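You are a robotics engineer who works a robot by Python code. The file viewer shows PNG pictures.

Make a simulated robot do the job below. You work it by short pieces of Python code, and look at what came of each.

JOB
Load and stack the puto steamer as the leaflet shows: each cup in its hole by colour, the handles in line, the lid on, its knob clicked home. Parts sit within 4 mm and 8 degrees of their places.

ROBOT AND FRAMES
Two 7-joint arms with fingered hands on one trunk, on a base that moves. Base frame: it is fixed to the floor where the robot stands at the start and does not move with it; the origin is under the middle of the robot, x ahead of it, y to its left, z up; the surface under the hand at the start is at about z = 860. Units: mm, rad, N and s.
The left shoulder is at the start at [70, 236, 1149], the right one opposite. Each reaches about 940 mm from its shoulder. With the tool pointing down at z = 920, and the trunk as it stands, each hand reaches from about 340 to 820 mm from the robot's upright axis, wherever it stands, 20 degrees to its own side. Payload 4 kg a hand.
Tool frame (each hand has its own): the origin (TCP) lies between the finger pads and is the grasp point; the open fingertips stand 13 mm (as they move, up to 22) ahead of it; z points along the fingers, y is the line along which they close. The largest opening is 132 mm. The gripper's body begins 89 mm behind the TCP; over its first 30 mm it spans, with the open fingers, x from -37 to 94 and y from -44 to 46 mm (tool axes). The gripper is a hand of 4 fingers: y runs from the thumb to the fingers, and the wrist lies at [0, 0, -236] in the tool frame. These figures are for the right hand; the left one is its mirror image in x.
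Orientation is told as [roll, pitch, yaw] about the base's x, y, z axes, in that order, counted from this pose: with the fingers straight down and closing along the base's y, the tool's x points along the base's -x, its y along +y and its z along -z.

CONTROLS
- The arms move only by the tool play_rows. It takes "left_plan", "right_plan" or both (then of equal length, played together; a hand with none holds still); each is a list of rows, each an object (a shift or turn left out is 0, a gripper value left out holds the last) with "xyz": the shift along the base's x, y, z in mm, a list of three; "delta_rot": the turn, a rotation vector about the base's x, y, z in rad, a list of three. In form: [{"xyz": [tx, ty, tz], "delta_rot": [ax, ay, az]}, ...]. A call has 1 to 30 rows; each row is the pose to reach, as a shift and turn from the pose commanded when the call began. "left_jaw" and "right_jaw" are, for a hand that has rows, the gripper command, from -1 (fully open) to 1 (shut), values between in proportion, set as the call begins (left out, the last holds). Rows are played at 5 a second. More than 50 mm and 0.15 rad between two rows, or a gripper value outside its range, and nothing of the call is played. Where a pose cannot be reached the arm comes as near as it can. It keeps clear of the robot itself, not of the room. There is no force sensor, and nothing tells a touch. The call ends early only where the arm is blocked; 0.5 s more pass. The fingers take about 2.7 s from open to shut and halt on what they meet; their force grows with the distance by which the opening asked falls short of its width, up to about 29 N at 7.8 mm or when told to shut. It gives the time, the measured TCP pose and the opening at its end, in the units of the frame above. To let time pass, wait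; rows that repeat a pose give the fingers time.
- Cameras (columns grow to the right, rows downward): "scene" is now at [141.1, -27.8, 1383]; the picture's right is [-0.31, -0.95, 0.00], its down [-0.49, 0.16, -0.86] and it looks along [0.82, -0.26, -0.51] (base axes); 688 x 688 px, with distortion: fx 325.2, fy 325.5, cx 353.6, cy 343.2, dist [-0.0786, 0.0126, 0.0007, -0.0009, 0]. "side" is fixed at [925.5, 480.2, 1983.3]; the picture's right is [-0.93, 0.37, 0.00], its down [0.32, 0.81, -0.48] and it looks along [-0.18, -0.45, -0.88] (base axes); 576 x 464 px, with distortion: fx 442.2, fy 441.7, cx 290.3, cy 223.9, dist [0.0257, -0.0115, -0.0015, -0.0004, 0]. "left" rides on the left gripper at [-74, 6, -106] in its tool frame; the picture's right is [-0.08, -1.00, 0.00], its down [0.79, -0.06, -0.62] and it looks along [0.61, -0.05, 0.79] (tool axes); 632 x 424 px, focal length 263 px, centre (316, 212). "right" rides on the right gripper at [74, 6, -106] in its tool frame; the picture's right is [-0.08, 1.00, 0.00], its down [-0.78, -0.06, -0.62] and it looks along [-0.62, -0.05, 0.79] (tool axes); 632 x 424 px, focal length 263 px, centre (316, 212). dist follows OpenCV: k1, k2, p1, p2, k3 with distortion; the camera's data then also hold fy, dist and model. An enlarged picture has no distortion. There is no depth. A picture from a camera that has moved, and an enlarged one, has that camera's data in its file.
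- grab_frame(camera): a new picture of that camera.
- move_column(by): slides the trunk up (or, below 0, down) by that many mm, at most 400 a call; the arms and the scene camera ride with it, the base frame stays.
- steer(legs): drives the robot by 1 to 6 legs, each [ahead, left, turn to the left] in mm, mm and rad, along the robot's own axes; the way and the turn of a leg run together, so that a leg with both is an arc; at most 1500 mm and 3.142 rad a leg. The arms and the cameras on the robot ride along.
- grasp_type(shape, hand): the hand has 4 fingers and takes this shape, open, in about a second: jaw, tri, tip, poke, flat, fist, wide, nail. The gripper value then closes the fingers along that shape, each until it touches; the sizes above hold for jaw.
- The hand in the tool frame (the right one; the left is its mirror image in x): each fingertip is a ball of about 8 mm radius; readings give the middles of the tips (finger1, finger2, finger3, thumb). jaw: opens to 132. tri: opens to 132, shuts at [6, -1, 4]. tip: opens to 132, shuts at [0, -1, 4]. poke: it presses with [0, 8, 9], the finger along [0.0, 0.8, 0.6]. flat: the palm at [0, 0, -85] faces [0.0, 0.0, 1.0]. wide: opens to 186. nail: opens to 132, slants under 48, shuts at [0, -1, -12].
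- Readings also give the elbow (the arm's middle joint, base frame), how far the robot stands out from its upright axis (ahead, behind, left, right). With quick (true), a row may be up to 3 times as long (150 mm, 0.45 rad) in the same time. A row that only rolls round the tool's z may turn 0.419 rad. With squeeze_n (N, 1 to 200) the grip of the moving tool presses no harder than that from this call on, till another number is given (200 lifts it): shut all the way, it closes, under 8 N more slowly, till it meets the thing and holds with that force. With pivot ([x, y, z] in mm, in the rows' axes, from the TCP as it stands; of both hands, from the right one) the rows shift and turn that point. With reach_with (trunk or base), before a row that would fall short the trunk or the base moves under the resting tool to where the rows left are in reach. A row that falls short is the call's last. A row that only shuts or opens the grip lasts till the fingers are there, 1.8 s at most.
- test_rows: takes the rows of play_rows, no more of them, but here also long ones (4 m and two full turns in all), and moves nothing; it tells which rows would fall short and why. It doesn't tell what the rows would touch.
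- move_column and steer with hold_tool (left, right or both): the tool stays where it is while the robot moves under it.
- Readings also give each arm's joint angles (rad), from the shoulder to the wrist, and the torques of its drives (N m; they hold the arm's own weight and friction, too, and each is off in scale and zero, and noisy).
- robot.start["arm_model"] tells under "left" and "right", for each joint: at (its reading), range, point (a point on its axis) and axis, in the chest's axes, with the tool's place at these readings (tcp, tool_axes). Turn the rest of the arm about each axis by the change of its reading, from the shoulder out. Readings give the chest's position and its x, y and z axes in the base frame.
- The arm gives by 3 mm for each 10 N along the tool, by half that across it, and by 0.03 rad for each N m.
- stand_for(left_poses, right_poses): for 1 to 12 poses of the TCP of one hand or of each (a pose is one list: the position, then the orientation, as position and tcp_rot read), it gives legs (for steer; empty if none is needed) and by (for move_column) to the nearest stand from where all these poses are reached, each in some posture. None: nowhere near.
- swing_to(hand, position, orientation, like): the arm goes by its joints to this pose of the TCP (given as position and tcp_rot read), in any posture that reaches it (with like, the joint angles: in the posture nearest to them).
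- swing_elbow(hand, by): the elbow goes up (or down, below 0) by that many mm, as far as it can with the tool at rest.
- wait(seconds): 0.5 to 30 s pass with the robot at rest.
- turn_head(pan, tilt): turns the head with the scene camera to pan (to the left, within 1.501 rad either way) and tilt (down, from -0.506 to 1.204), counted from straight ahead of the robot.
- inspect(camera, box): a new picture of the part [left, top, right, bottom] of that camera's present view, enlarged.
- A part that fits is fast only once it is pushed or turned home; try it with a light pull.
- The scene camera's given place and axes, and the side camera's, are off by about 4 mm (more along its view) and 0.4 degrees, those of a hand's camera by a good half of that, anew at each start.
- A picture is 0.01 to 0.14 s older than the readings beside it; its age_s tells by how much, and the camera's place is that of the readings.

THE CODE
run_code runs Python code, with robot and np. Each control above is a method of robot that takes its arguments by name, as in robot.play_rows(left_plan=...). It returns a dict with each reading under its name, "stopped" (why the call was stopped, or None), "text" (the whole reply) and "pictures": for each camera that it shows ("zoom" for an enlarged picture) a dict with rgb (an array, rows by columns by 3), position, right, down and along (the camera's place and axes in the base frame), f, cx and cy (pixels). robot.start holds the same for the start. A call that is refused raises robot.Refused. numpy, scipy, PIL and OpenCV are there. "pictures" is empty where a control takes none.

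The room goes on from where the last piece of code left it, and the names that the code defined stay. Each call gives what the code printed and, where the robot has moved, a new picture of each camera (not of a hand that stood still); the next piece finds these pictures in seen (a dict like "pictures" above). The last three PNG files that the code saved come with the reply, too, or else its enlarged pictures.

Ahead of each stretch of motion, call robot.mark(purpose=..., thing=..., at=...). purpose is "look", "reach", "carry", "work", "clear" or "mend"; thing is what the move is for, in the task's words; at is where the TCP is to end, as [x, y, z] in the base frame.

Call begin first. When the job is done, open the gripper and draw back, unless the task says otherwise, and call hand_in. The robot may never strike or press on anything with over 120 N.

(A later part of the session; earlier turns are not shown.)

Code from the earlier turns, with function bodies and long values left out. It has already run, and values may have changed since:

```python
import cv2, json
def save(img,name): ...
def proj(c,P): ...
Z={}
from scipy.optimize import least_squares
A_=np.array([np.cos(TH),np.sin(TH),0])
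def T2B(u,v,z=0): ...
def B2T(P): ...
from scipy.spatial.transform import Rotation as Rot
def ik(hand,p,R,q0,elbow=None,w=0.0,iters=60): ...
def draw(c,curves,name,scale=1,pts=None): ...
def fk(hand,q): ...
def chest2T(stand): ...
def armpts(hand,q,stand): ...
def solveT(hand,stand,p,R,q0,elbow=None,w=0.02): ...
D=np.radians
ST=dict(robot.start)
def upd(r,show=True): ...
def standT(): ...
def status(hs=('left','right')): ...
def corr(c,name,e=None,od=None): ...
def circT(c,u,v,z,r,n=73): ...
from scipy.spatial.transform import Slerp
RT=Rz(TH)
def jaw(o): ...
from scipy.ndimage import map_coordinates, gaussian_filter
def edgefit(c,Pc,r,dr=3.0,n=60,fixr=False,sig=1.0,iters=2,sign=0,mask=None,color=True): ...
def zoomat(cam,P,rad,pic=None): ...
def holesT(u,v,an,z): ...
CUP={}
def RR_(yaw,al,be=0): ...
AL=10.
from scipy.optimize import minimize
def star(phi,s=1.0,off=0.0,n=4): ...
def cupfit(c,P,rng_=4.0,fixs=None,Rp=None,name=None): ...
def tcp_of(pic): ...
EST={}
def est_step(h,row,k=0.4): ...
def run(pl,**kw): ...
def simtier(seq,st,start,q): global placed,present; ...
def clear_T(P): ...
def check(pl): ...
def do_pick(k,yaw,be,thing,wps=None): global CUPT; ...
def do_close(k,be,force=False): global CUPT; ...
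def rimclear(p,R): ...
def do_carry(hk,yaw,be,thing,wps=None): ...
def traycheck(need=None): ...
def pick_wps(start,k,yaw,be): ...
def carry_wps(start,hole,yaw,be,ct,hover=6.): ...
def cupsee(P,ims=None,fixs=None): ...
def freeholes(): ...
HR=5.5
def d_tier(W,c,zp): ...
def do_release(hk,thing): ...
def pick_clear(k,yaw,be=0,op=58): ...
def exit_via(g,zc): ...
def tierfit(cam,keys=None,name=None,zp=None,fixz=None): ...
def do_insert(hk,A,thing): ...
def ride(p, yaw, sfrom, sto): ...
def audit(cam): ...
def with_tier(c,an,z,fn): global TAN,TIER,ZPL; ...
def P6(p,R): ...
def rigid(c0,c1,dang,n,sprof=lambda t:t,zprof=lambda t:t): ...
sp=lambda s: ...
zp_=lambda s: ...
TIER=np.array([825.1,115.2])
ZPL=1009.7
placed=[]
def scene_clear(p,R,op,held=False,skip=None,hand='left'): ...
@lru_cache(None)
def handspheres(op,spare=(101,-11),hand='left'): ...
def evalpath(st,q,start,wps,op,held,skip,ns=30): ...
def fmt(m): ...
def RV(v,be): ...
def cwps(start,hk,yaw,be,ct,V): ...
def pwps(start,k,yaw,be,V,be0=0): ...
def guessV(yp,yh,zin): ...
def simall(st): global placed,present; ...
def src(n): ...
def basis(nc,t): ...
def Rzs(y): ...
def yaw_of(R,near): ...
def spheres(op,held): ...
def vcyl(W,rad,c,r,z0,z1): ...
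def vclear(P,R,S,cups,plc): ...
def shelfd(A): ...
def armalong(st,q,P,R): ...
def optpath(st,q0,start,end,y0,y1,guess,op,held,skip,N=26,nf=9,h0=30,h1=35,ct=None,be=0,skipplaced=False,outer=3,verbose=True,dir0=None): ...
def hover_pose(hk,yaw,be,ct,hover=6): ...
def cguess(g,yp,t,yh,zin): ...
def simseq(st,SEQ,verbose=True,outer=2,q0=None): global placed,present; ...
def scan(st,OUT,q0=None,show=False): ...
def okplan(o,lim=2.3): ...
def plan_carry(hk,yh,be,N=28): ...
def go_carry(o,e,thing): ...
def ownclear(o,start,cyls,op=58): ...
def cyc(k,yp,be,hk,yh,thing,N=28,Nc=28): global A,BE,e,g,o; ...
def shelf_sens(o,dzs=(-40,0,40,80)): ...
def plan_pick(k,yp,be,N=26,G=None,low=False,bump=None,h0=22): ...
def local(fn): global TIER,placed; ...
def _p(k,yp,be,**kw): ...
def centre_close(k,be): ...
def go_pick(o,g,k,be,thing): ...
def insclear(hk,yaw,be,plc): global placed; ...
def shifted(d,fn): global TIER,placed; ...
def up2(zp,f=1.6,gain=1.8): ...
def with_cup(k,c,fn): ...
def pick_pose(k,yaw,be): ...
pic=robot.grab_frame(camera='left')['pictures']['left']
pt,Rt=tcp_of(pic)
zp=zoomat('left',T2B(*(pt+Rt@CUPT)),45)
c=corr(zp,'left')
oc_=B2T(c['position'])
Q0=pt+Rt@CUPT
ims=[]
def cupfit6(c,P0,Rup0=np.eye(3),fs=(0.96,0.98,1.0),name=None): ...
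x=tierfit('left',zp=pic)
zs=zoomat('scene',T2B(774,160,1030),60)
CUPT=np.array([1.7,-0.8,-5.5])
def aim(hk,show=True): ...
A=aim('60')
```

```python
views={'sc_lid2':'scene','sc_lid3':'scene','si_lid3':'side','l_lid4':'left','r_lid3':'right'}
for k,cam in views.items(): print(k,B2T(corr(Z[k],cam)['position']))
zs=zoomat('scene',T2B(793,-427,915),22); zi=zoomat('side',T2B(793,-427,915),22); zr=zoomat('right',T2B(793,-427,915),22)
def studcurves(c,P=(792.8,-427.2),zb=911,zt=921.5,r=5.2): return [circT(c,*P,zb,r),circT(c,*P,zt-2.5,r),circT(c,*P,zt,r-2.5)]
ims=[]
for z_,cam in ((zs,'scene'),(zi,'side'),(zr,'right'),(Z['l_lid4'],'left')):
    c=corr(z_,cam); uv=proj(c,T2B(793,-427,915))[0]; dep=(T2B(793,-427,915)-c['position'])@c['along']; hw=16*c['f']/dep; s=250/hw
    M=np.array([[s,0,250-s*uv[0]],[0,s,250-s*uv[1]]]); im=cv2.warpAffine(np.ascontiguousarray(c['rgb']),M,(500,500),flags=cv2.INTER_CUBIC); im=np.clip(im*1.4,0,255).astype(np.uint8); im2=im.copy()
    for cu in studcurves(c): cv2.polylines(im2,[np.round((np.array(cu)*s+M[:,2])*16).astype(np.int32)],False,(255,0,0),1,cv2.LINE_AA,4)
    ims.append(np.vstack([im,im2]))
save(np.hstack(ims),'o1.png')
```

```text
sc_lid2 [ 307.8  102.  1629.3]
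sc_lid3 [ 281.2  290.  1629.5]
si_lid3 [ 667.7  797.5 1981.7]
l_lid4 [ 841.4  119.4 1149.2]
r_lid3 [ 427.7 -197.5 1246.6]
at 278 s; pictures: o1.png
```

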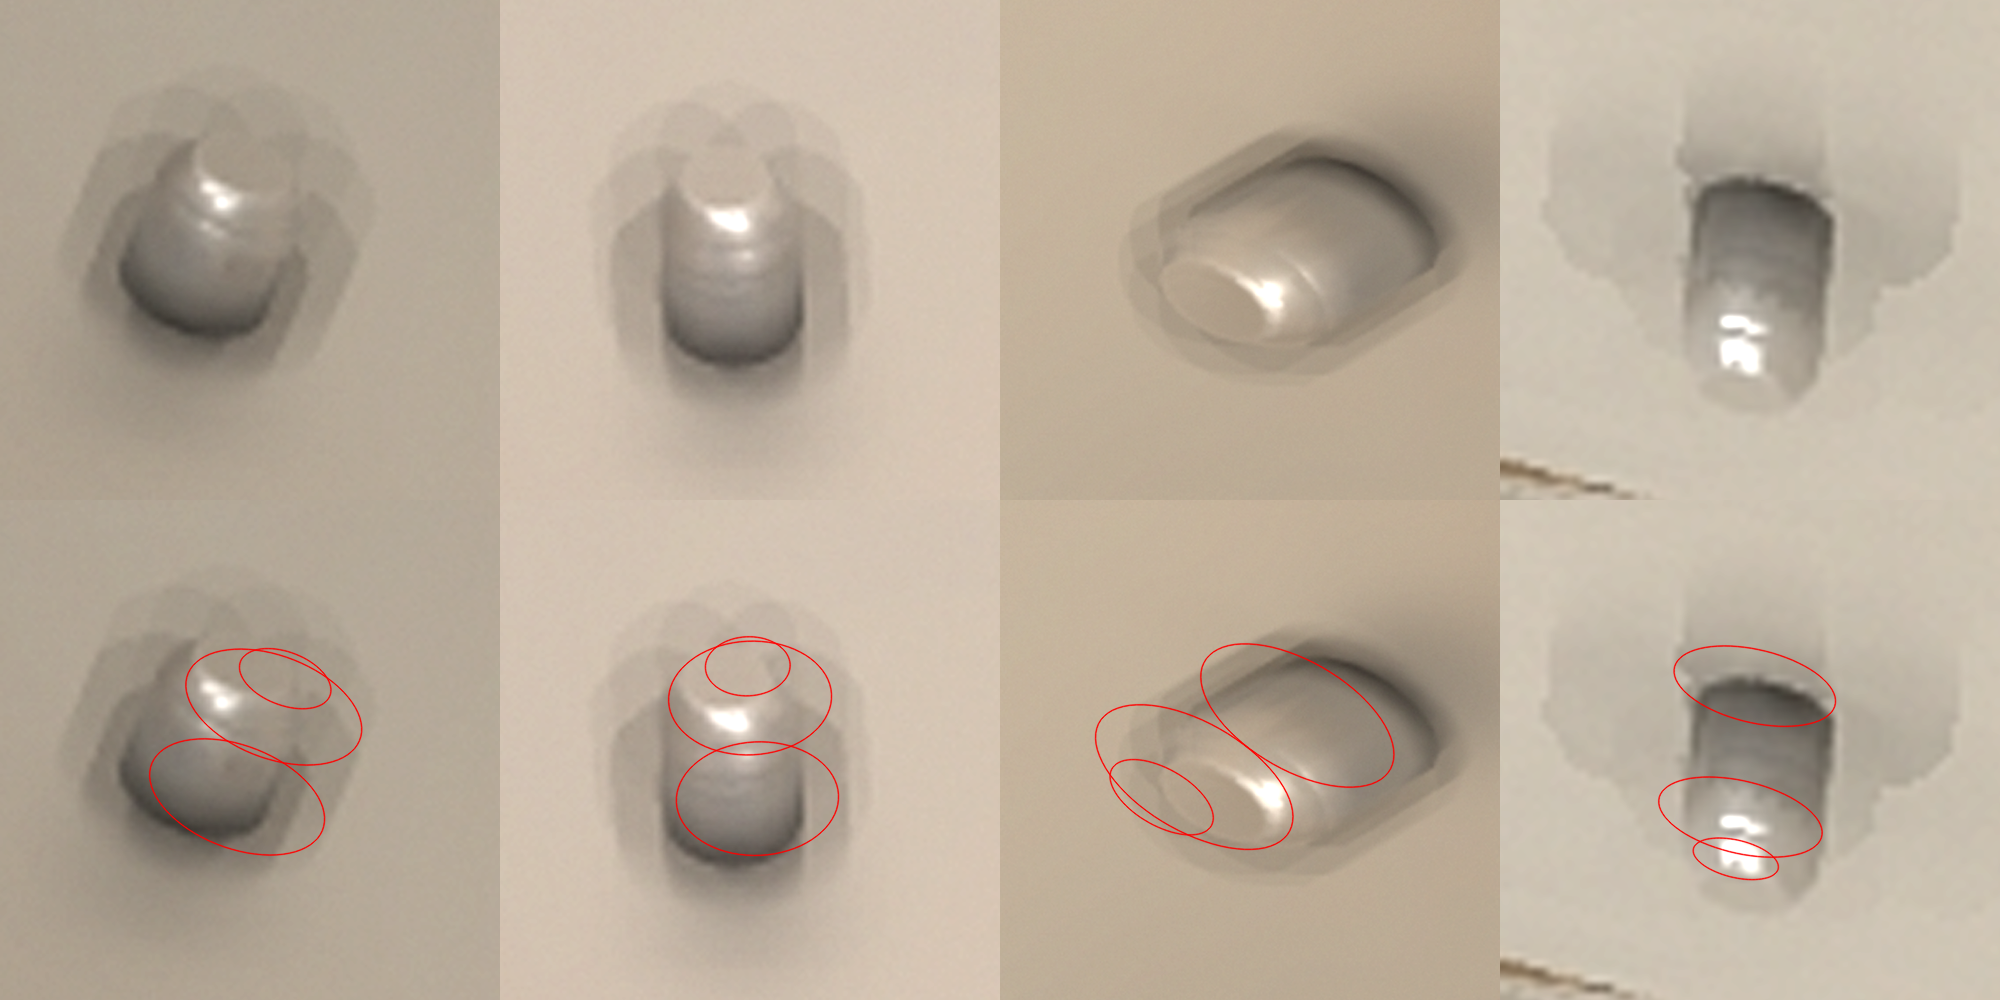

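```python
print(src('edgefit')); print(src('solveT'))
LID=np.array([793.,-426.]); R_={}
for k,cam in views.items():
    c=corr(Z[k],cam); row=[]
    for z in (872,876,880):
        Pc,r,q,rms,pts=edgefit(c,T2B(*LID,z),111,dr=5,sig=0.8,n=120); row.append((z,B2T(Pc)[:2].round(1).tolist(),round(float(r),1),round(float(q),2)))
    print(k,row)
```

```text
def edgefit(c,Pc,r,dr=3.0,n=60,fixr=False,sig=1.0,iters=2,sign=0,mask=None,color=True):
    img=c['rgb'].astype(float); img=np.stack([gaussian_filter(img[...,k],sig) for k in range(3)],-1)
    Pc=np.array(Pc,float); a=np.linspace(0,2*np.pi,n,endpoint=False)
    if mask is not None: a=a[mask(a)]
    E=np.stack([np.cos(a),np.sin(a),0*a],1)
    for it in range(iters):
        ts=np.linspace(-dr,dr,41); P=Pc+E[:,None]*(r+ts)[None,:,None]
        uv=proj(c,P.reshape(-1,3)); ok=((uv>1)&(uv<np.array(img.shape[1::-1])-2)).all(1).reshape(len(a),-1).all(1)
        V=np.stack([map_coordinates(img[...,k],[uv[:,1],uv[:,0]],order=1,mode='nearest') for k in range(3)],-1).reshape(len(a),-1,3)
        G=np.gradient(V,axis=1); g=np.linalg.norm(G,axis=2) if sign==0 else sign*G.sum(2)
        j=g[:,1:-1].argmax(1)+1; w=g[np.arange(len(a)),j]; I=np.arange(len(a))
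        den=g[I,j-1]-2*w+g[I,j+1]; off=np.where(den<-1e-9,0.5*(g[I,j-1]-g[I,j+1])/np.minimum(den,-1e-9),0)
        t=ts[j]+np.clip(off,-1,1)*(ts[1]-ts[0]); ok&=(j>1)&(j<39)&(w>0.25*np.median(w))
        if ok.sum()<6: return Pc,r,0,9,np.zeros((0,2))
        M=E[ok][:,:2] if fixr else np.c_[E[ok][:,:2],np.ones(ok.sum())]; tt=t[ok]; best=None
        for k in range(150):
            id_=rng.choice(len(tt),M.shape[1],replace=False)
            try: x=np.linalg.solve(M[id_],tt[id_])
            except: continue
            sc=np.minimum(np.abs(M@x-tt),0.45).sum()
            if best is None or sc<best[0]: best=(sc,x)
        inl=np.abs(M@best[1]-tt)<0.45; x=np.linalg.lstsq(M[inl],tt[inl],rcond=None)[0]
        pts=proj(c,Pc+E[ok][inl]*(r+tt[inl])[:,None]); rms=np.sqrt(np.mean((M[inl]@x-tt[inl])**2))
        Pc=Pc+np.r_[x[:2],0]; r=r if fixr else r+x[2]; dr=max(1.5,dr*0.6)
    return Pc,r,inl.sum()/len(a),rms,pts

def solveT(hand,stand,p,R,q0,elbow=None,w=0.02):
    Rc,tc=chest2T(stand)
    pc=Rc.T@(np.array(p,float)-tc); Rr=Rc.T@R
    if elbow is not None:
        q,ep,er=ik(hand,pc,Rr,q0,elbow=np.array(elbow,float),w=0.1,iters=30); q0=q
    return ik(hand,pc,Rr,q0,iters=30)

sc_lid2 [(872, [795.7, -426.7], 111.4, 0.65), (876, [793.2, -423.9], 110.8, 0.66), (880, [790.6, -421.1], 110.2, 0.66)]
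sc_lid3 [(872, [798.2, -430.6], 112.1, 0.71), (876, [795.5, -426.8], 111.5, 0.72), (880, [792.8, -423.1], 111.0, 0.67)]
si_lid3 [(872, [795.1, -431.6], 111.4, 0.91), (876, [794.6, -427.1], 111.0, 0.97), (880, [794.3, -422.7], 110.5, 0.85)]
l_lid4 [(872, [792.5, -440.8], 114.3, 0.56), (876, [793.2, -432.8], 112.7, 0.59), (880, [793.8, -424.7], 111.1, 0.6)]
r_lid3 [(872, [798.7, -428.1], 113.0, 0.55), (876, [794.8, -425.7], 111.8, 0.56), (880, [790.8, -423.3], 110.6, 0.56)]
at 278 s; pictures: none, as the robot has not moved
```

```python
LID=np.array([793.5,-425.3]); qR=np.array(ST['right_joint angles']); qL=np.array(ST['left_joint angles'])
def follow(hand,st,q,poses,n=6):
    Rc,tc_=chest2T(st); em=0; sh=[]; wl=1e9; lf=1e9; Q=[]
    for (p0,Ra),(p1,Rb) in zip(poses[:-1],poses[1:]):
        sl=Slerp([0,1],Rot.from_matrix([Ra,Rb])); s_=1e9
        for t in np.arange(1,n+1)/n:
            p=np.array(p0)*(1-t)+np.array(p1)*t; R=sl(t).as_matrix(); q,ep,er=ik(hand,Rc.T@(p-tc_),Rc.T@R,q,iters=10); em=max(em,ep+200*er); A=armpts(hand,q,st); Q.append(q)
            s_=min(s_,shelfd(A).min()); dl,_,dw=clear_T(A); wl=min(wl,dw.min()-45); lf=min(lf,dl.min()-45)
        sh.append(round(s_))
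    Q=np.array(Q); return q,dict(err=round(em,1),shelf=sh,wall=round(wl),leaf=round(lf),q4min=round(Q[:,3].min(),2),q5min=round(Q[:,4].min(),2),q3min=round(Q[:,2].min(),2),q7=[round(Q[:,6].min(),1),round(Q[:,6].max(),1)])
def rpose(st,q):
    Rc,tc_=chest2T(st); t,R,_,_=fk('right',q); return Rc@t+tc_,Rc@R
for st in [(166,87,D(-13.5),1320),(166,40,D(-12),1320),(166,40,D(-12),1370),(166,0,D(-5),1350),(166,0,D(-5),1405),(166,20,D(5),1350),(166,50,D(0),1350),(166,50,D(0),1405),(166,-30,D(-12),1405)]:
    Rl=RR_(20,0,-5)
    q,m=follow('right',st,qR,[rpose(st,qR),([*LID,980],Rl),([*LID,925],Rl),([800,-300,1100],Rl),([825,115,1118],Rl),([825,115,1098],Rl)])
    s0=standT(); q=np.array([1.62,1.85,-2.28,1.6,-0.74,0.01,1.0]); park=(np.array([870,400,985.]),RR_(190,2,12)); q,ep,er=solveT('left',s0,*park,q); ee=0
    for t in np.linspace(0,1,8): q,ep,er=solveT('left',tuple(np.array(s0)*(1-t)+np.array(st)*t),*park,q); ee=max(ee,ep)
    q2,m2=follow('left',st,q,[park,([865,330,1035],park[1]),([845,255,1100],park[1]),([825,115,1135],park[1]),([825,115,1108],park[1])])
    print(np.round([st[0],st[1],np.degrees(st[2]),st[3]]).tolist(),'\n   R',m,'\n   L',round(ee),m2,q2.round(2).tolist())
```

```text
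[166.0, 87.0, -14.0, 1320.0] 
   R {'err': np.float64(48.1), 'shelf': [119, 150, 63, 53, 68], 'wall': 111, 'leaf': 266, 'q4min': np.float64(0.39), 'q5min': np.float64(-1.42), 'q3min': np.float64(-2.57), 'q7': [np.float64(-0.3), np.float64(1.3)]} 
   L 0 {'err': np.float64(0.0), 'shelf': [62, 49, 53, 65], 'wall': 213, 'leaf': 78, 'q4min': np.float64(1.39), 'q5min': np.float64(-1.47), 'q3min': np.float64(-1.93), 'q7': [np.float64(0.8), np.float64(1.4)]} [1.91, 0.48, -1.83, 1.46, -1.43, 0.11, 1.39]
[166.0, 40.0, -12.0, 1320.0] 
   R {'err': np.float64(202.2), 'shelf': [117, 143, 69, 57, 85], 'wall': 111, 'leaf': 286, 'q4min': np.float64(0.6), 'q5min': np.float64(-1.34), 'q3min': np.float64(-2.54), 'q7': [np.float64(-0.3), np.float64(1.3)]} 
   L 0 {'err': np.float64(0.0), 'shelf': [63, 49, 53, 64], 'wall': 213, 'leaf': 78, 'q4min': np.float64(1.31), 'q5min': np.float64(-1.47), 'q3min': np.float64(-1.94), 'q7': [np.float64(0.7), np.float64(1.3)]} [1.92, 0.56, -1.84, 1.51, -1.43, 0.11, 1.33]
[166.0, 40.0, -12.0, 1370.0] 
   R {'err': np.float64(235.5), 'shelf': [98, 142, 67, 55, 86], 'wall': 111, 'leaf': 294, 'q4min': np.float64(0.58), 'q5min': np.float64(-1.3), 'q3min': np.float64(-2.4), 'q7': [np.float64(-0.3), np.float64(0.9)]} 
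   L 0 {'err': np.float64(0.0), 'shelf': [62, 47, 50, 62], 'wall': 213, 'leaf': 78, 'q4min': np.float64(1.28), 'q5min': np.float64(-1.42), 'q3min': np.float64(-1.99), 'q7': [np.float64(0.7), np.float64(1.3)]} [1.81, 0.57, -1.82, 1.52, -1.38, 0.02, 1.33]
[166.0, 0.0, -5.0, 1350.0] 
   R {'err': np.float64(170.3), 'shelf': [94, 138, 68, 54, 74], 'wall': 100, 'leaf': 275, 'q4min': np.float64(0.73), 'q5min': np.float64(-1.3), 'q3min': np.float64(-2.44), 'q7': [np.float64(-0.3), np.float64(1.0)]} 
   L 0 {'err': np.float64(0.0), 'shelf': [65, 50, 53, 63], 'wall': 213, 'leaf': 78, 'q4min': np.float64(1.1), 'q5min': np.float64(-1.42), 'q3min': np.float64(-1.99), 'q7': [np.float64(0.6), np.float64(1.2)]} [1.83, 0.47, -1.81, 1.42, -1.38, 0.07, 1.21]
[166.0, 0.0, -5.0, 1405.0] 
   R {'err': np.float64(50.8), 'shelf': [74, 137, 66, 52, 65], 'wall': 109, 'leaf': 270, 'q4min': np.float64(0.68), 'q5min': np.float64(-1.24), 'q3min': np.float64(-2.57), 'q7': [np.float64(-0.3), np.float64(1.3)]} 
   L 0 {'err': np.float64(0.0), 'shelf': [65, 49, 51, 62], 'wall': 213, 'leaf': 78, 'q4min': np.float64(1.05), 'q5min': np.float64(-1.33), 'q3min': np.float64(-2.04), 'q7': [np.float64(0.6), np.float64(1.2)]} [1.76, 0.47, -1.86, 1.42, -1.29, 0.01, 1.23]
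[166.0, 20.0, 5.0, 1350.0] 
   R {'err': np.float64(0.0), 'shelf': [89, 135, 66, 48, 49], 'wall': 91, 'leaf': 238, 'q4min': np.float64(0.67), 'q5min': np.float64(-1.31), 'q3min': np.float64(-2.33), 'q7': [np.float64(-0.2), np.float64(0.8)]} 
   L 0 {'err': np.float64(0.0), 'shelf': [68, 54, 56, 64], 'wall': 213, 'leaf': 78, 'q4min': np.float64(0.86), 'q5min': np.float64(-1.39), 'q3min': np.float64(-2.01), 'q7': [np.float64(0.6), np.float64(1.1)]} [1.81, 0.13, -1.81, 1.14, -1.35, 0.14, 1.11]
[166.0, 50.0, 0.0, 1350.0] 
   R {'err': np.float64(0.0), 'shelf': [90, 137, 66, 48, 50], 'wall': 111, 'leaf': 238, 'q4min': np.float64(0.57), 'q5min': np.float64(-1.31), 'q3min': np.float64(-2.32), 'q7': [np.float64(-0.3), np.float64(0.7)]} 
   L 0 {'err': np.float64(0.0), 'shelf': [66, 52, 55, 64], 'wall': 213, 'leaf': 78, 'q4min': np.float64(1.05), 'q5min': np.float64(-1.4), 'q3min': np.float64(-1.98), 'q7': [np.float64(0.7), np.float64(1.2)]} [1.82, 0.2, -1.81, 1.22, -1.37, 0.11, 1.2]
[166.0, 50.0, 0.0, 1405.0] 
   R {'err': np.float64(0.0), 'shelf': [69, 137, 64, 46, 48], 'wall': 111, 'leaf': 238, 'q4min': np.float64(0.58), 'q5min': np.float64(-1.26), 'q3min': np.float64(-2.31), 'q7': [np.float64(-0.3), np.float64(0.7)]} 
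   L 0 {'err': np.float64(0.0), 'shelf': [66, 50, 53, 63], 'wall': 213, 'leaf': 78, 'q4min': np.float64(0.99), 'q5min': np.float64(-1.32), 'q3min': np.float64(-2.03), 'q7': [np.float64(0.7), np.float64(1.2)]} [1.74, 0.2, -1.85, 1.23, -1.28, 0.06, 1.22]
[166.0, -30.0, -12.0, 1405.0] 
   R {'err': np.float64(327.9), 'shelf': [85, 140, 67, 58, 104], 'wall': 111, 'leaf': 340, 'q4min': np.float64(0.7), 'q5min': np.float64(-1.25), 'q3min': np.float64(-2.39), 'q7': [np.float64(-0.3), np.float64(1.0)]} 
   L 0 {'err': np.float64(0.0), 'shelf': [63, 46, 49, 60], 'wall': 213, 'leaf': 78, 'q4min': np.float64(1.14), 'q5min': np.float64(-1.35), 'q3min': np.float64(-2.05), 'q7': [np.float64(0.6), np.float64(1.2)]} [1.79, 0.74, -1.88, 1.59, -1.31, -0.03, 1.24]
at 278 s; pictures: none, as the robot has not moved
```

```python
for st in [(166,50,D(0),1405),(166,45,D(3),1405),(166,60,D(5),1405),(166,70,D(0),1405)]:
  for yw,al in ((85,0),(60,0),(40,0)):
    Rl=RR_(yw,al,0)
    q,m=follow('right',st,qR,[rpose(st,qR),([*LID,980],Rl),([*LID,925],Rl),([800,-300,1100],Rl),([825,115,1118],Rl),([825,115,1098],Rl)])
    print(np.round([st[0],st[1],np.degrees(st[2]),st[3]]).tolist(),yw,{k:np.array(v).tolist() for k,v in m.items()},q.round(2).tolist())
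# knob from the close picture
zp=Z['lK3']; c=dict(corr(zp,'left')); c['rgb']=up2(zp,gain=2.0)
def knobcurves(c,K,zt=895.,r=17.5,h=13.,hn=29.5,rn=11.5): return [circT(c,*K,zt-2,r),circT(c,*K,zt-h,r),circT(c,*K,zt-hn,rn),circT(c,*K,zt,r-2.5)]
draw(c,knobcurves(c,(854.5,471.5)),'o1.png',scale=2)
```

```text
[166.0, 50.0, 0.0, 1405.0] 85 {'err': 3.5, 'shelf': [68, 132, 51, 36, 39], 'wall': 118, 'leaf': 240, 'q4min': 0.63, 'q5min': -1.16, 'q3min': -2.57, 'q7': [-1.0, -0.2]} [1.79, -0.4, -2.57, 0.63, -0.92, 0.96, -0.22]
[166.0, 50.0, 0.0, 1405.0] 60 {'err': 3.5, 'shelf': [67, 129, 48, 35, 39], 'wall': 118, 'leaf': 240, 'q4min': 0.63, 'q5min': -1.21, 'q3min': -2.57, 'q7': [-0.6, 0.2]} [1.79, -0.4, -2.57, 0.63, -0.92, 0.96, 0.22]
[166.0, 50.0, 0.0, 1405.0] 40 {'err': 3.6, 'shelf': [67, 127, 45, 33, 39], 'wall': 118, 'leaf': 240, 'q4min': 0.63, 'q5min': -1.27, 'q3min': -2.57, 'q7': [-0.3, 0.6]} [1.79, -0.4, -2.57, 0.63, -0.92, 0.96, 0.57]
[166.0, 45.0, 3.0, 1405.0] 85 {'err': 0.0, 'shelf': [67, 129, 49, 35, 37], 'wall': 118, 'leaf': 239, 'q4min': 0.53, 'q5min': -1.16, 'q3min': -2.57, 'q7': [-1.0, -0.4]} [1.74, -0.36, -2.46, 0.53, -1.13, 0.88, -0.4]
[166.0, 45.0, 3.0, 1405.0] 60 {'err': 0.0, 'shelf': [67, 127, 47, 34, 37], 'wall': 118, 'leaf': 239, 'q4min': 0.48, 'q5min': -1.2, 'q3min': -2.51, 'q7': [-0.6, 0.0]} [1.72, -0.38, -2.45, 0.48, -1.17, 0.88, -0.01]
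[166.0, 45.0, 3.0, 1405.0] 40 {'err': 0.0, 'shelf': [66, 125, 45, 32, 37], 'wall': 118, 'leaf': 239, 'q4min': 0.42, 'q5min': -1.26, 'q3min': -2.46, 'q7': [-0.3, 0.3]} [1.7, -0.4, -2.46, 0.42, -1.21, 0.89, 0.29]
[166.0, 60.0, 5.0, 1405.0] 85 {'err': 0.0, 'shelf': [67, 128, 47, 33, 35], 'wall': 118, 'leaf': 239, 'q4min': 0.72, 'q5min': -1.19, 'q3min': -2.57, 'q7': [-1.0, -0.4]} [1.78, -0.21, -2.31, 0.72, -1.17, 0.72, -0.4]
[166.0, 60.0, 5.0, 1405.0] 60 {'err': 0.0, 'shelf': [67, 127, 46, 32, 34], 'wall': 118, 'leaf': 239, 'q4min': 0.7, 'q5min': -1.22, 'q3min': -2.53, 'q7': [-0.6, 0.0]} [1.77, -0.21, -2.29, 0.7, -1.2, 0.7, 0.01]
[166.0, 60.0, 5.0, 1405.0] 40 {'err': 0.0, 'shelf': [67, 124, 44, 30, 32], 'wall': 118, 'leaf': 239, 'q4min': 0.65, 'q5min': -1.27, 'q3min': -2.45, 'q7': [-0.3, 0.3]} [1.75, -0.22, -2.24, 0.65, -1.25, 0.67, 0.31]
[166.0, 70.0, 0.0, 1405.0] 85 {'err': 0.0, 'shelf': [68, 132, 49, 35, 37], 'wall': 118, 'leaf': 239, 'q4min': 0.5, 'q5min': -1.17, 'q3min': -2.57, 'q7': [-1.0, -0.4]} [1.73, -0.39, -2.47, 0.5, -1.14, 0.9, -0.45]
[166.0, 70.0, 0.0, 1405.0] 60 {'err': 0.0, 'shelf': [67, 131, 48, 34, 37], 'wall': 118, 'leaf': 239, 'q4min': 0.47, 'q5min': -1.21, 'q3min': -2.53, 'q7': [-0.6, -0.0]} [1.72, -0.4, -2.48, 0.47, -1.16, 0.91, -0.04]
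[166.0, 70.0, 0.0, 1405.0] 40 {'err': 0.0, 'shelf': [67, 128, 45, 32, 37], 'wall': 118, 'leaf': 239, 'q4min': 0.47, 'q5min': -1.27, 'q3min': -2.48, 'q7': [-0.3, 0.3]} [1.72, -0.4, -2.48, 0.47, -1.16, 0.91, 0.31]
at 278 s; pictures: o1.png
```

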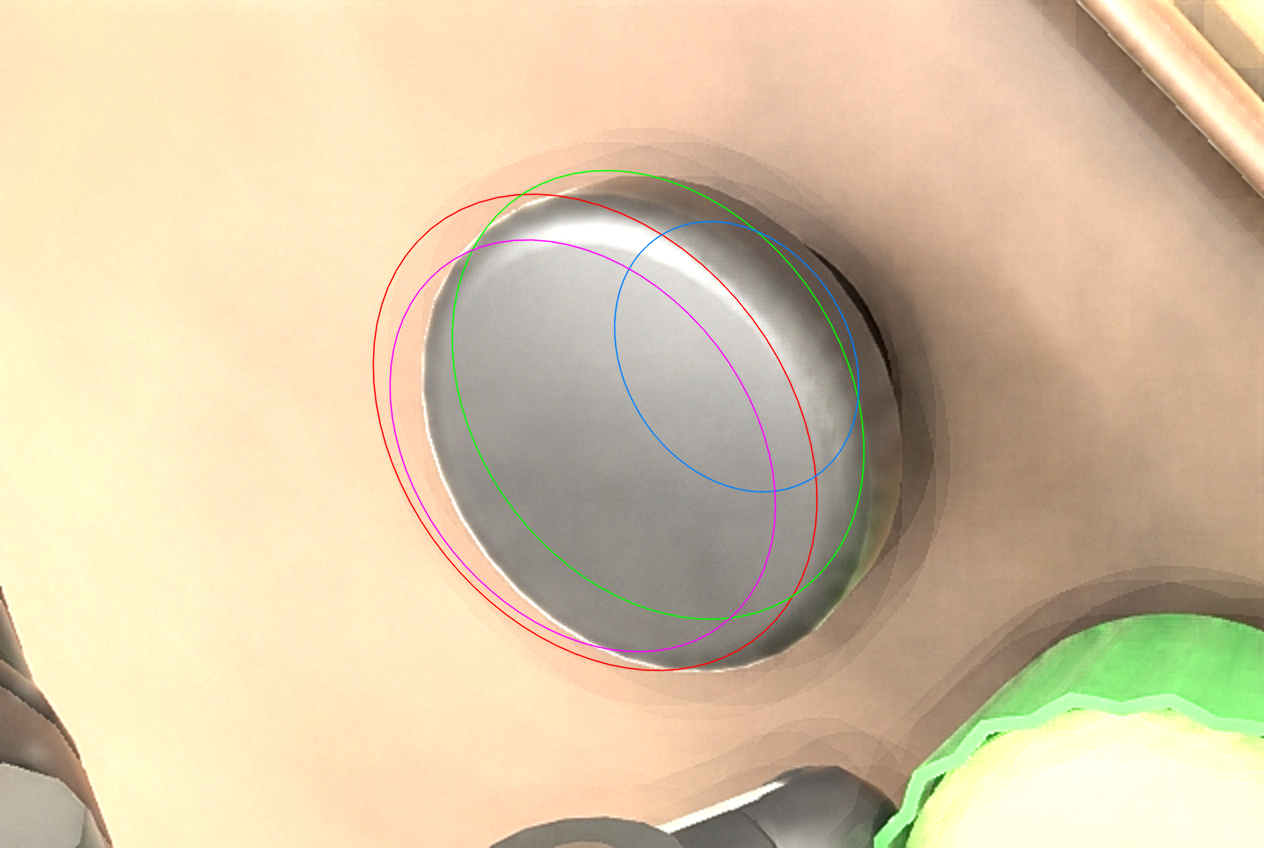

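```python
_aa=np.linspace(0,2*np.pi,90,endpoint=False)
def rings(B,Rk,prof): return np.vstack([B+np.c_[r*np.cos(_aa),r*np.sin(_aa),np.full(90,z)]@Rk.T for r,z in prof])
def kprof(r,H,h,rn,f=2.2):
    return [(r-f+f*np.cos(t),H-f+f*np.sin(t)) for t in (0,0.5,1.0,1.57)]+[(r,H-h)],[(rn,0.3),(rn,H-h)]
def projT(c,W):
    x=(W-B2T(c['position']))@np.array([RT.T@c[k] for k in ('right','down','along')]).T
    return np.c_[c['cx']+c['f']*x[:,0]/x[:,2],c['cy']+c['f']*x[:,1]/x[:,2]]
NN=np.c_[np.cos(_aa),np.sin(_aa)]
def ksupport(c,B,Rk,dims):
    out=[]
    for pr in kprof(*dims):
        uv=projT(c,rings(B,Rk,pr)); d=uv@NN.T; out.append((d.max(0),uv[d.argmax(0)]))
    return out
def kedges(c,B,Rk,dims,dr,excl=None):
    img=np.log(np.stack([gaussian_filter(c['rgb'][...,k].astype(float),1.0) for k in range(3)],-1)+10); (hh,ph),(hn,pn)=ksupport(c,B,Rk,dims); px=c['f']/np.linalg.norm(B-B2T(c['position'])); ts=np.linspace(-dr,dr,41)*px; out=[]
    for part,(h_,p_,ho) in enumerate(((hh,ph,hn),(hn,pn,hh))):
        for i in range(90):
            if (p_[i]@NN.T-ho).max()<0.3*px: continue
            uv=p_[i]+ts[:,None]*NN[i]
            if uv.min()<2 or uv[:,0].max()>img.shape[1]-3 or uv[:,1].max()>img.shape[0]-3 or (excl is not None and excl(p_[i])): continue
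            V=np.stack([map_coordinates(img[...,k],[uv[:,1],uv[:,0]],order=1) for k in range(3)],-1); G=np.gradient(V,axis=0); g=np.abs(G.sum(1))/3+2.5*np.linalg.norm(G-G.mean(1,keepdims=True),axis=1); j=g[1:-1].argmax()+1
            if 1<j<39: out.append((part,i,h_[i]+ts[j],uv[j],px))
    return out
def kfit(cs,Bs,dims,free_dims=False,free_z=False,free_tilt=False,Rk=np.eye(3),drs=(3.5,1.8,1.0),excl=None,name=None):
    Bs=[np.array(b,float) for b in Bs]; n=len(cs); x=np.r_[np.zeros(3*n),np.zeros(2),dims]
    un=lambda x:([Bs[j]+x[3*j:3*j+3]*[1,1,free_z] for j in range(n)],Rot.from_rotvec([x[3*n]/30*free_tilt,x[3*n+1]/30*free_tilt,0]).as_matrix()@Rk,x[-4:] if free_dims else dims)
    for dr in drs:
        B_,R__,d_=un(x); Es=[kedges(c,b,R__,d_,dr,excl) for c,b in zip(cs,B_)]
        def res(x):
            B_,R__,d_=un(x); r=[]
            for c,b,E_ in zip(cs,B_,Es):
                S=ksupport(c,b,R__,d_); r+=[(S[p][0][i]-m)/px for p,i,m,uv,px in E_]
            return np.r_[r,0.02*x[:-4],0.05*(x[-4:]-dims)]
        s=least_squares(res,x,loss='cauchy',f_scale=0.2,diff_step=None,x_scale=1.0); x=s.x
    B_,R__,d_=un(x)
    if name:
        for c,b,E_,nm in zip(cs,B_,Es,name):
            c2=dict(c); c2['rgb']=np.clip(c['rgb']*1.6,0,255).astype(np.uint8); draw(c2,[S[1] for S in ksupport(c,b,R__,d_)],nm,scale=1.5,pts=[e[3] for e in E_][::2])
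    return B_,R__[:,2],np.array(d_),(np.abs(s.fun[:-len(x)])<0.3).mean(),[len(e) for e in Es]
cs=[corr(Z['lK2'],'left'),corr(Z['lK3'],'left'),corr(Z['siK3'],'side')]
Bk,up,KD,qq,ne=kfit(cs,[(852.5,470.5,865.5),(854.5,473.5,865.5),(856.5,471.5,865.5)],np.array([17.6,29.5,13,11.8]),free_dims=True,name=['o1.png','o2.png','o3.png']); print(Bk,KD,qq,ne)
```

```text
[array([853.2, 473.8, 865.5]), array([853.3, 474. , 865.5]), array([857.2, 471.5, 865.5])] [17.7 26.9 11.6 11.9] 0.8027681660899654 [112, 89, 88]
at 278 s; pictures: o1.png, o2.png, o3.png
```

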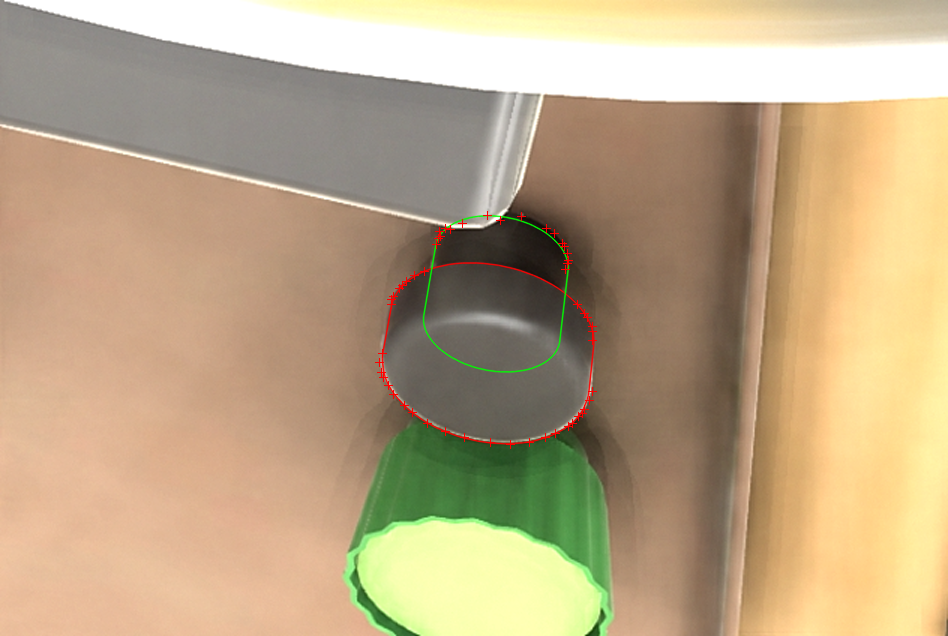

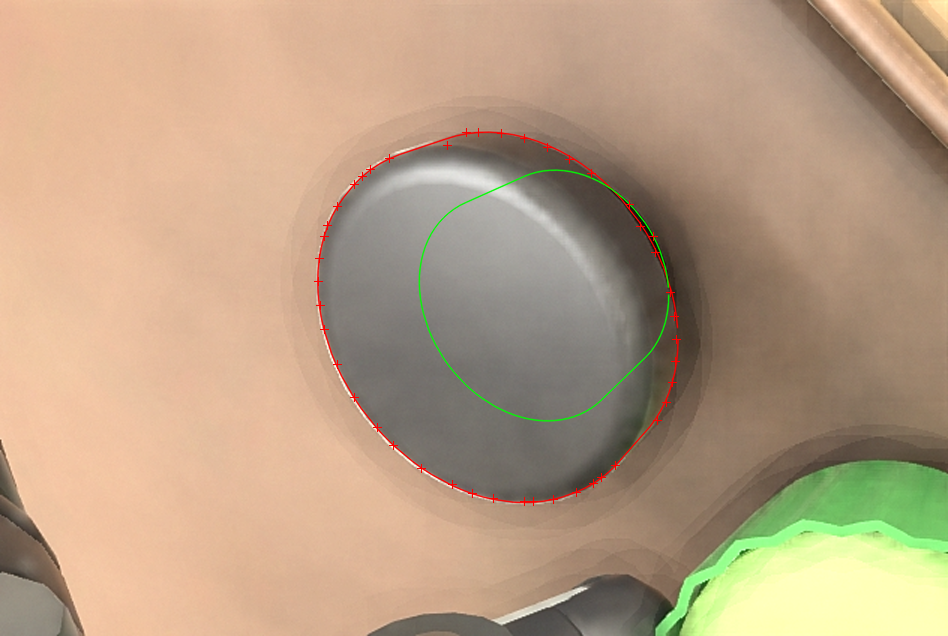

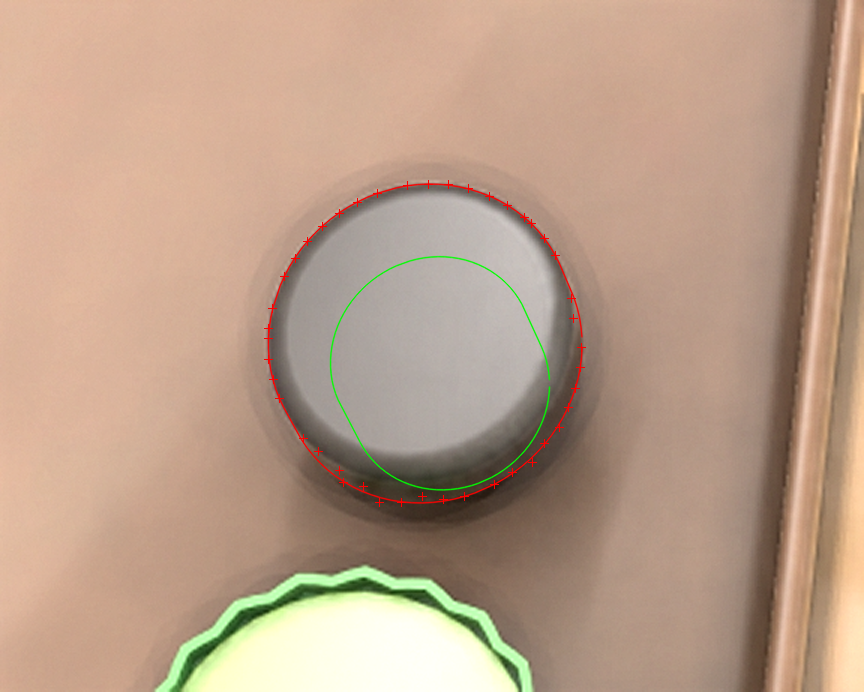

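```python
KD=np.array([17.7,27.4,11.6,11.9]); K0=np.array([853.4,473.0]); CUP['K']=K0; RK=RR_(190,2,12); KP=np.array([0,-2.1,4.2]); ZG=887.0
gK=(np.r_[K0,ZG]-RK@KP,RK); print(gK[0])
def _k():
    start=EST['left']; y0=yaw_of(start[1],180)
    G=np.array([[start[0][0]+2,start[0][1]+2,1075,y0],[800,225,1085,150],[845,310,1050,165],[860,420,985,182],[*gK[0][:2],945,190]])
    o=optpath(standT(),np.array(ST['left_joint angles']),start,gK,y0,190,G,56,False,'K',h0=26,h1=28,skipplaced=True,N=23,dir0=-start[1][:2,2]*0.5)
    print('   own',ownclear(o,start,[(p,ZPL+23.5) for p in placed[::-1]],op=55)); return o
o=local(_k); print(o['X'].round(0).tolist()); S_=shelf_sens(o)
if okplan(o,1.5) and S_.min()>14:
    robot.mark(purpose='reach',thing='knob',at=T2B(*gK[0]).round().tolist())
    r=run(o); status(('left',)); print(r['stopped'])
    zp=zoomat('left',T2B(*K0,880),34); c=corr(zp,'left'); pt,Rt=tcp_of(zp)
    Bk,up,_,qq,ne=kfit([c],[(*K0,865.5)],KD,name=['o1.png']); print(Bk,qq,ne,'off in tool',Rt.T@(Bk[0]+[0,0,ZG-865.5]-pt)-KP)
    Bk,up,_,qq,ne=kfit([c],Bk,KD,free_z=True); print(Bk,qq,ne,'off in tool',Rt.T@(Bk[0]+[0,0,ZG-865.5]-pt)-KP)
```

```text
[852.9 470.9 891.2]
   tier left [ 823.5  116.4   79.1 1009.5] med 0.15 [(107.7, 0.43), (111.7, 0.34)]
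    leaf 17.9 rim 6.4 handle 9.9 placed 3.6 shelf 22.0 err 0.0 jm 1.07 Aleaf 20.1 vmax 30.2 wmax 4.7 amax 9.3
   own [1.4, 6.6, 41.3, 3.7, 66.2, 103.4, 62.8]
[[774.0, 160.0, 1035.0, 141.0], [774.0, 160.0, 1037.0, 141.0], [773.0, 161.0, 1045.0, 141.0], [774.0, 163.0, 1057.0, 141.0], [777.0, 167.0, 1069.0, 141.0], [783.0, 176.0, 1078.0, 142.0], [795.0, 192.0, 1081.0, 143.0], [809.0, 212.0, 1081.0, 145.0], [823.0, 234.0, 1077.0, 147.0], [837.0, 258.0, 1070.0, 149.0], [850.0, 283.0, 1062.0, 152.0], [861.0, 310.0, 1053.0, 155.0], [870.0, 336.0, 1042.0, 158.0], [874.0, 362.0, 1030.0, 163.0], [875.0, 387.0, 1016.0, 167.0], [872.0, 409.0, 1001.0, 172.0], [868.0, 430.0, 985.0, 177.0], [862.0, 448.0, 969.0, 181.0], [857.0, 461.0, 953.0, 185.0], [854.0, 468.0, 938.0, 188.0], [853.0, 471.0, 923.0, 189.0], [853.0, 471.0, 909.0, 190.0], [853.0, 471.0, 896.0, 190.0], [853.0, 471.0, 891.0, 190.0]]
   shelf for elbow (-40, 0, 40, 80) [17.9 22.2 24.8 24.8] at rows [8 8 9 9]
   test: every row is in reach
t 282.4 stand u 162 v 365 h -55.4 chest 1401
  left [853.4 469.5 890.2] rpyT [   2.1   12.1 -169.9] open 54.2 q [1.39, 1.68, -2.11, 1.76, -0.74, -0.28, 1.15] elb [ 678.  655. 1387.] leaf 63 shelf 178 wall 275
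None
[array([854.8, 474.1, 865.5])] 0.7192982456140351 [114] off in tool [-0.3 -0.6  0.5]
[array([854.2, 473.9, 866.5])] 0.9385964912280702 [114] off in tool [-0.8 -0.5 -0.6]
at 282 s; pictures: scene, left, side, o1.png
```

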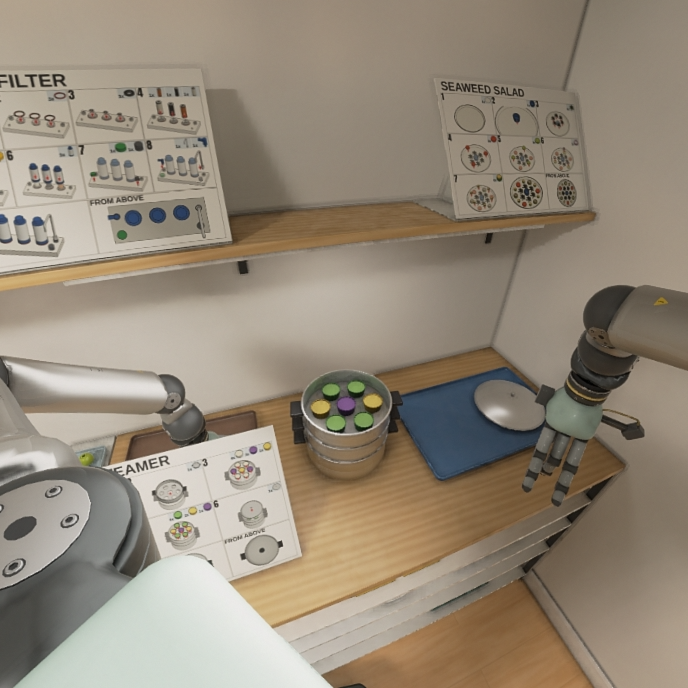

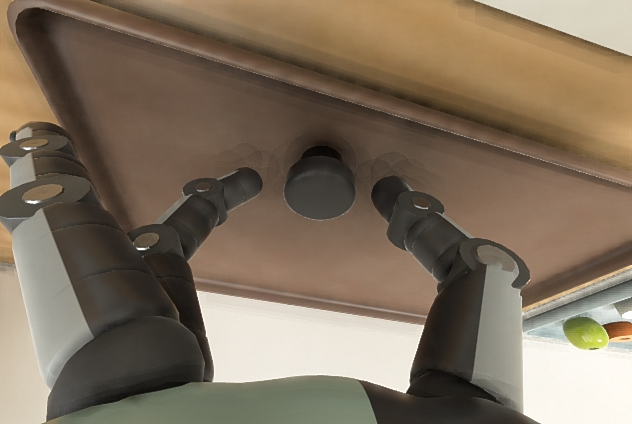

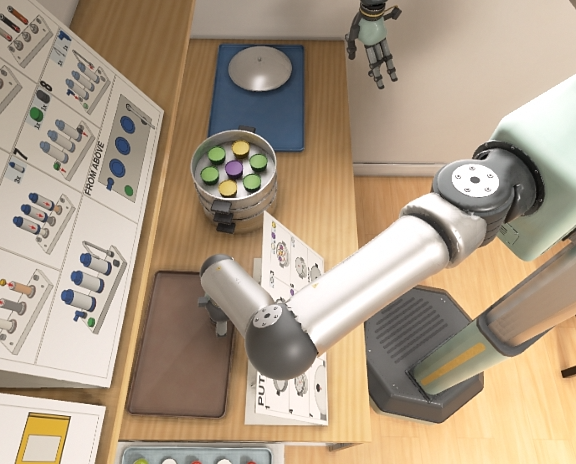

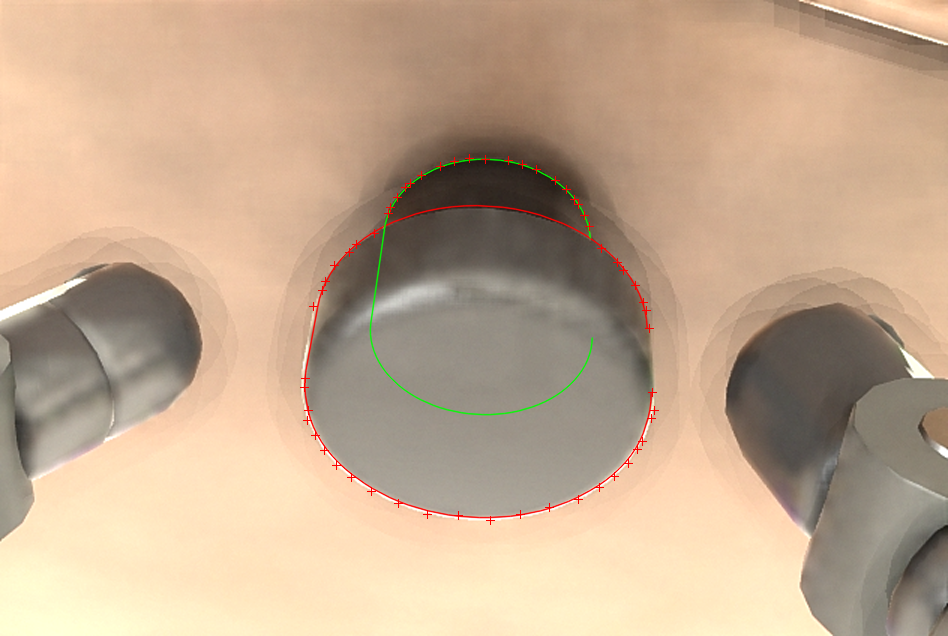

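```python
d=Rt@np.array([-0.5,-1.4,0]); d[2]=0; row={'xyz':(RT@d).round(2).tolist()}
r=upd(robot.play_rows(left_plan=[row,row,row,row],left_jaw=jaw(30),squeeze_n=4)); est_step('left',row); print(ST['left_opening'],ST['left_fingertips'])
def knobsee(B0,name=None,up0=None,excl=None,drs=(3.0,1.6,1.0)):
    zp=zoomat('left',T2B(*(np.array(B0)+[0,0,14])),34); c=corr(zp,'left'); pt,Rt=tcp_of(zp)
    tips=np.array(ST['left_fingertips'])[[1,3]]; tuv=projT(c,pt+tips@Rt.T); px=c['f']/130
    ex=lambda p: (np.linalg.norm(tuv-p,axis=1)<np.array([10.5,12])*px).any()
    Bk,up,_,qq,ne=kfit([c],[B0],KD,free_z=True,free_tilt=True,excl=ex,name=[name] if name else None,drs=drs)
    print('  knob foot',Bk[0],'up',up.round(3).tolist(),'q %.2f'%qq,ne,'in tool',Rt.T@(Bk[0]-pt),(Rt.T@up).round(3).tolist()); return Bk[0],up,pt,Rt
B_,up,pt,Rt=knobsee(Bk[0],'o1.png')
zp,x=audit('scene'); save(zp['rgb'],'o2.png'); zp,x=audit('side'); save(zp['rgb'],'o3.png')
```

```text
33.7 [[-23.7, 101.7, -10.8], [-0.2, 22.9, 5.1], [23.0, 99.0, -8.9], [-0.1, -26.3, 2.6]]
  knob foot [852.7 475.5 867.3] up [0.022, 0.015, 1.0] q 0.99 [90] in tool [-4.2 -2.6 24.3] [0.233, 0.021, -0.972]
Traceback (most recent call last):
  File "code142", line 11, in <module>
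    zp,x=audit('scene'); save(zp['rgb'],'o2.png'); zp,x=audit('side'); save(zp['rgb'],'o3.png')
         ~~~~~^^^^^^^^^
  File "code78", line 3, in audit
    zp=zoomat(cam,T2B(*TIER,ZPL+20),125); c=corr(zp,cam); x=tierfit(cam,keys=[],zp=zp,fixz=ZPL); H=holesT(*x); out={}
  File "code23", line 33, in zoomat
    return zoom(cam,box)
  File "code3", line 29, in zoom
    r=robot.inspect(camera=cam,box=[int(round(b)) for b in box]); z=r['pictures']['zoom']
Refused: 11381 is not a number from 0 to 688
at 284 s; pictures: scene, left, side, o1.png
```

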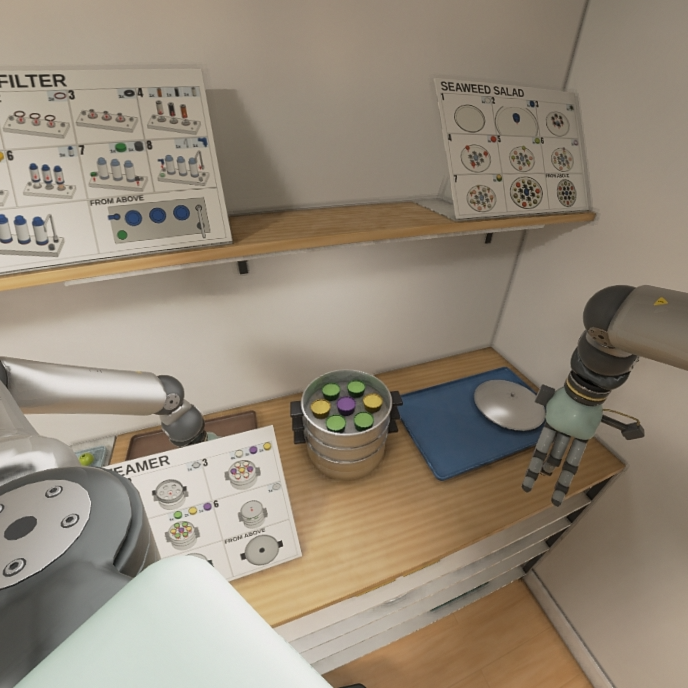

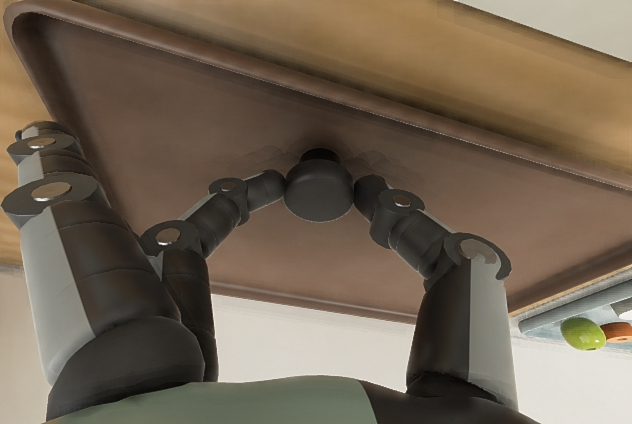

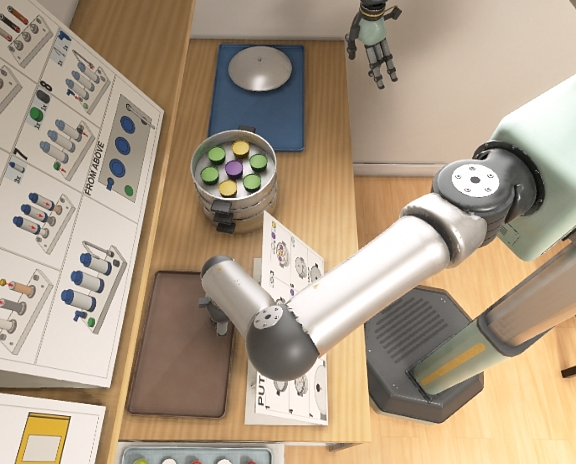

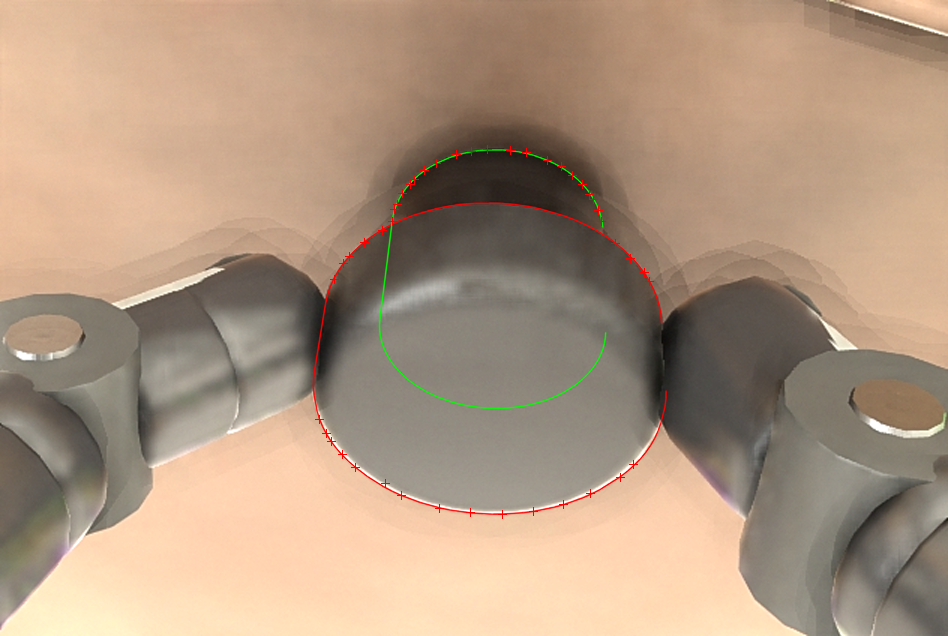

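```python
print(A_,RT); B_=RT[:,1].copy(); print(T2B(825.1,115.2,0), B2T(T2B(1,2,3)))
status()
zp,x=audit('scene'); save(zp['rgb'],'o2.png'); zp,x=audit('side'); save(zp['rgb'],'o3.png')
```

```text
[ 0.9 -0.4  0. ] [[ 0.9  0.4  0. ]
 [-0.4  0.9  0. ]
 [ 0.   0.   1. ]]
[ 806.4 -209.3    0. ] [1. 2. 3.]
t 283.7 stand u 162 v 365 h -55.4 chest 1401
  left [850.9 472.6 890.6] rpyT [   2.1   12.1 -169.9] open 33.7 q [1.39, 1.69, -2.11, 1.76, -0.73, -0.29, 1.14] elb [ 676.  657. 1387.] leaf 61 shelf 179 wall 277
  right [ 488.3 -158.4 1136.9] rpyT [ 0.2 -0.2 37.5] open 62.1 q [1.99, 0.03, -2.21, 1.24, -1.1, 0.6, -0.4] elb [ 208.  -82. 1528.] leaf 573 shelf 386 wall 431
   tier scene [ 827.7  113.9   79.1 1009.7] med 0.09 [(107.7, 0.68), (111.7, 0.67)]
   scene c off [0.1 1.2] q 0.53
   scene 0 off [-1.3 -0.6] q 0.70
   scene 60 off [0.1 0.2] q 0.38
   scene 120 off [-1.1 -0.2] q 0.33
   scene 180 off [-0.1 -0.7] q 0.72
   scene 240 off [ 0.8 -0.5] q 0.44
   scene 300 off [0.1 1. ] q 0.38
   tier side [ 826.   113.3   79.1 1009.7] med 0.16 [(107.7, 0.59), (111.7, 0.69)]
   side c off [1.8 0.7] q 0.33
   side 0 off [-0.9 -0.7] q 0.57
   side 60 off [1.4 0.3] q 0.35
   side 120 off [ 0.2 -1.6] q 0.27
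   side 180 off [ 0.6 -0.6] q 0.79
   side 240 off [ 0.9 -0.4] q 0.44
   side 300 off [1.1 0.3] q 0.29
at 284 s; pictures: o2.png, o3.png
```

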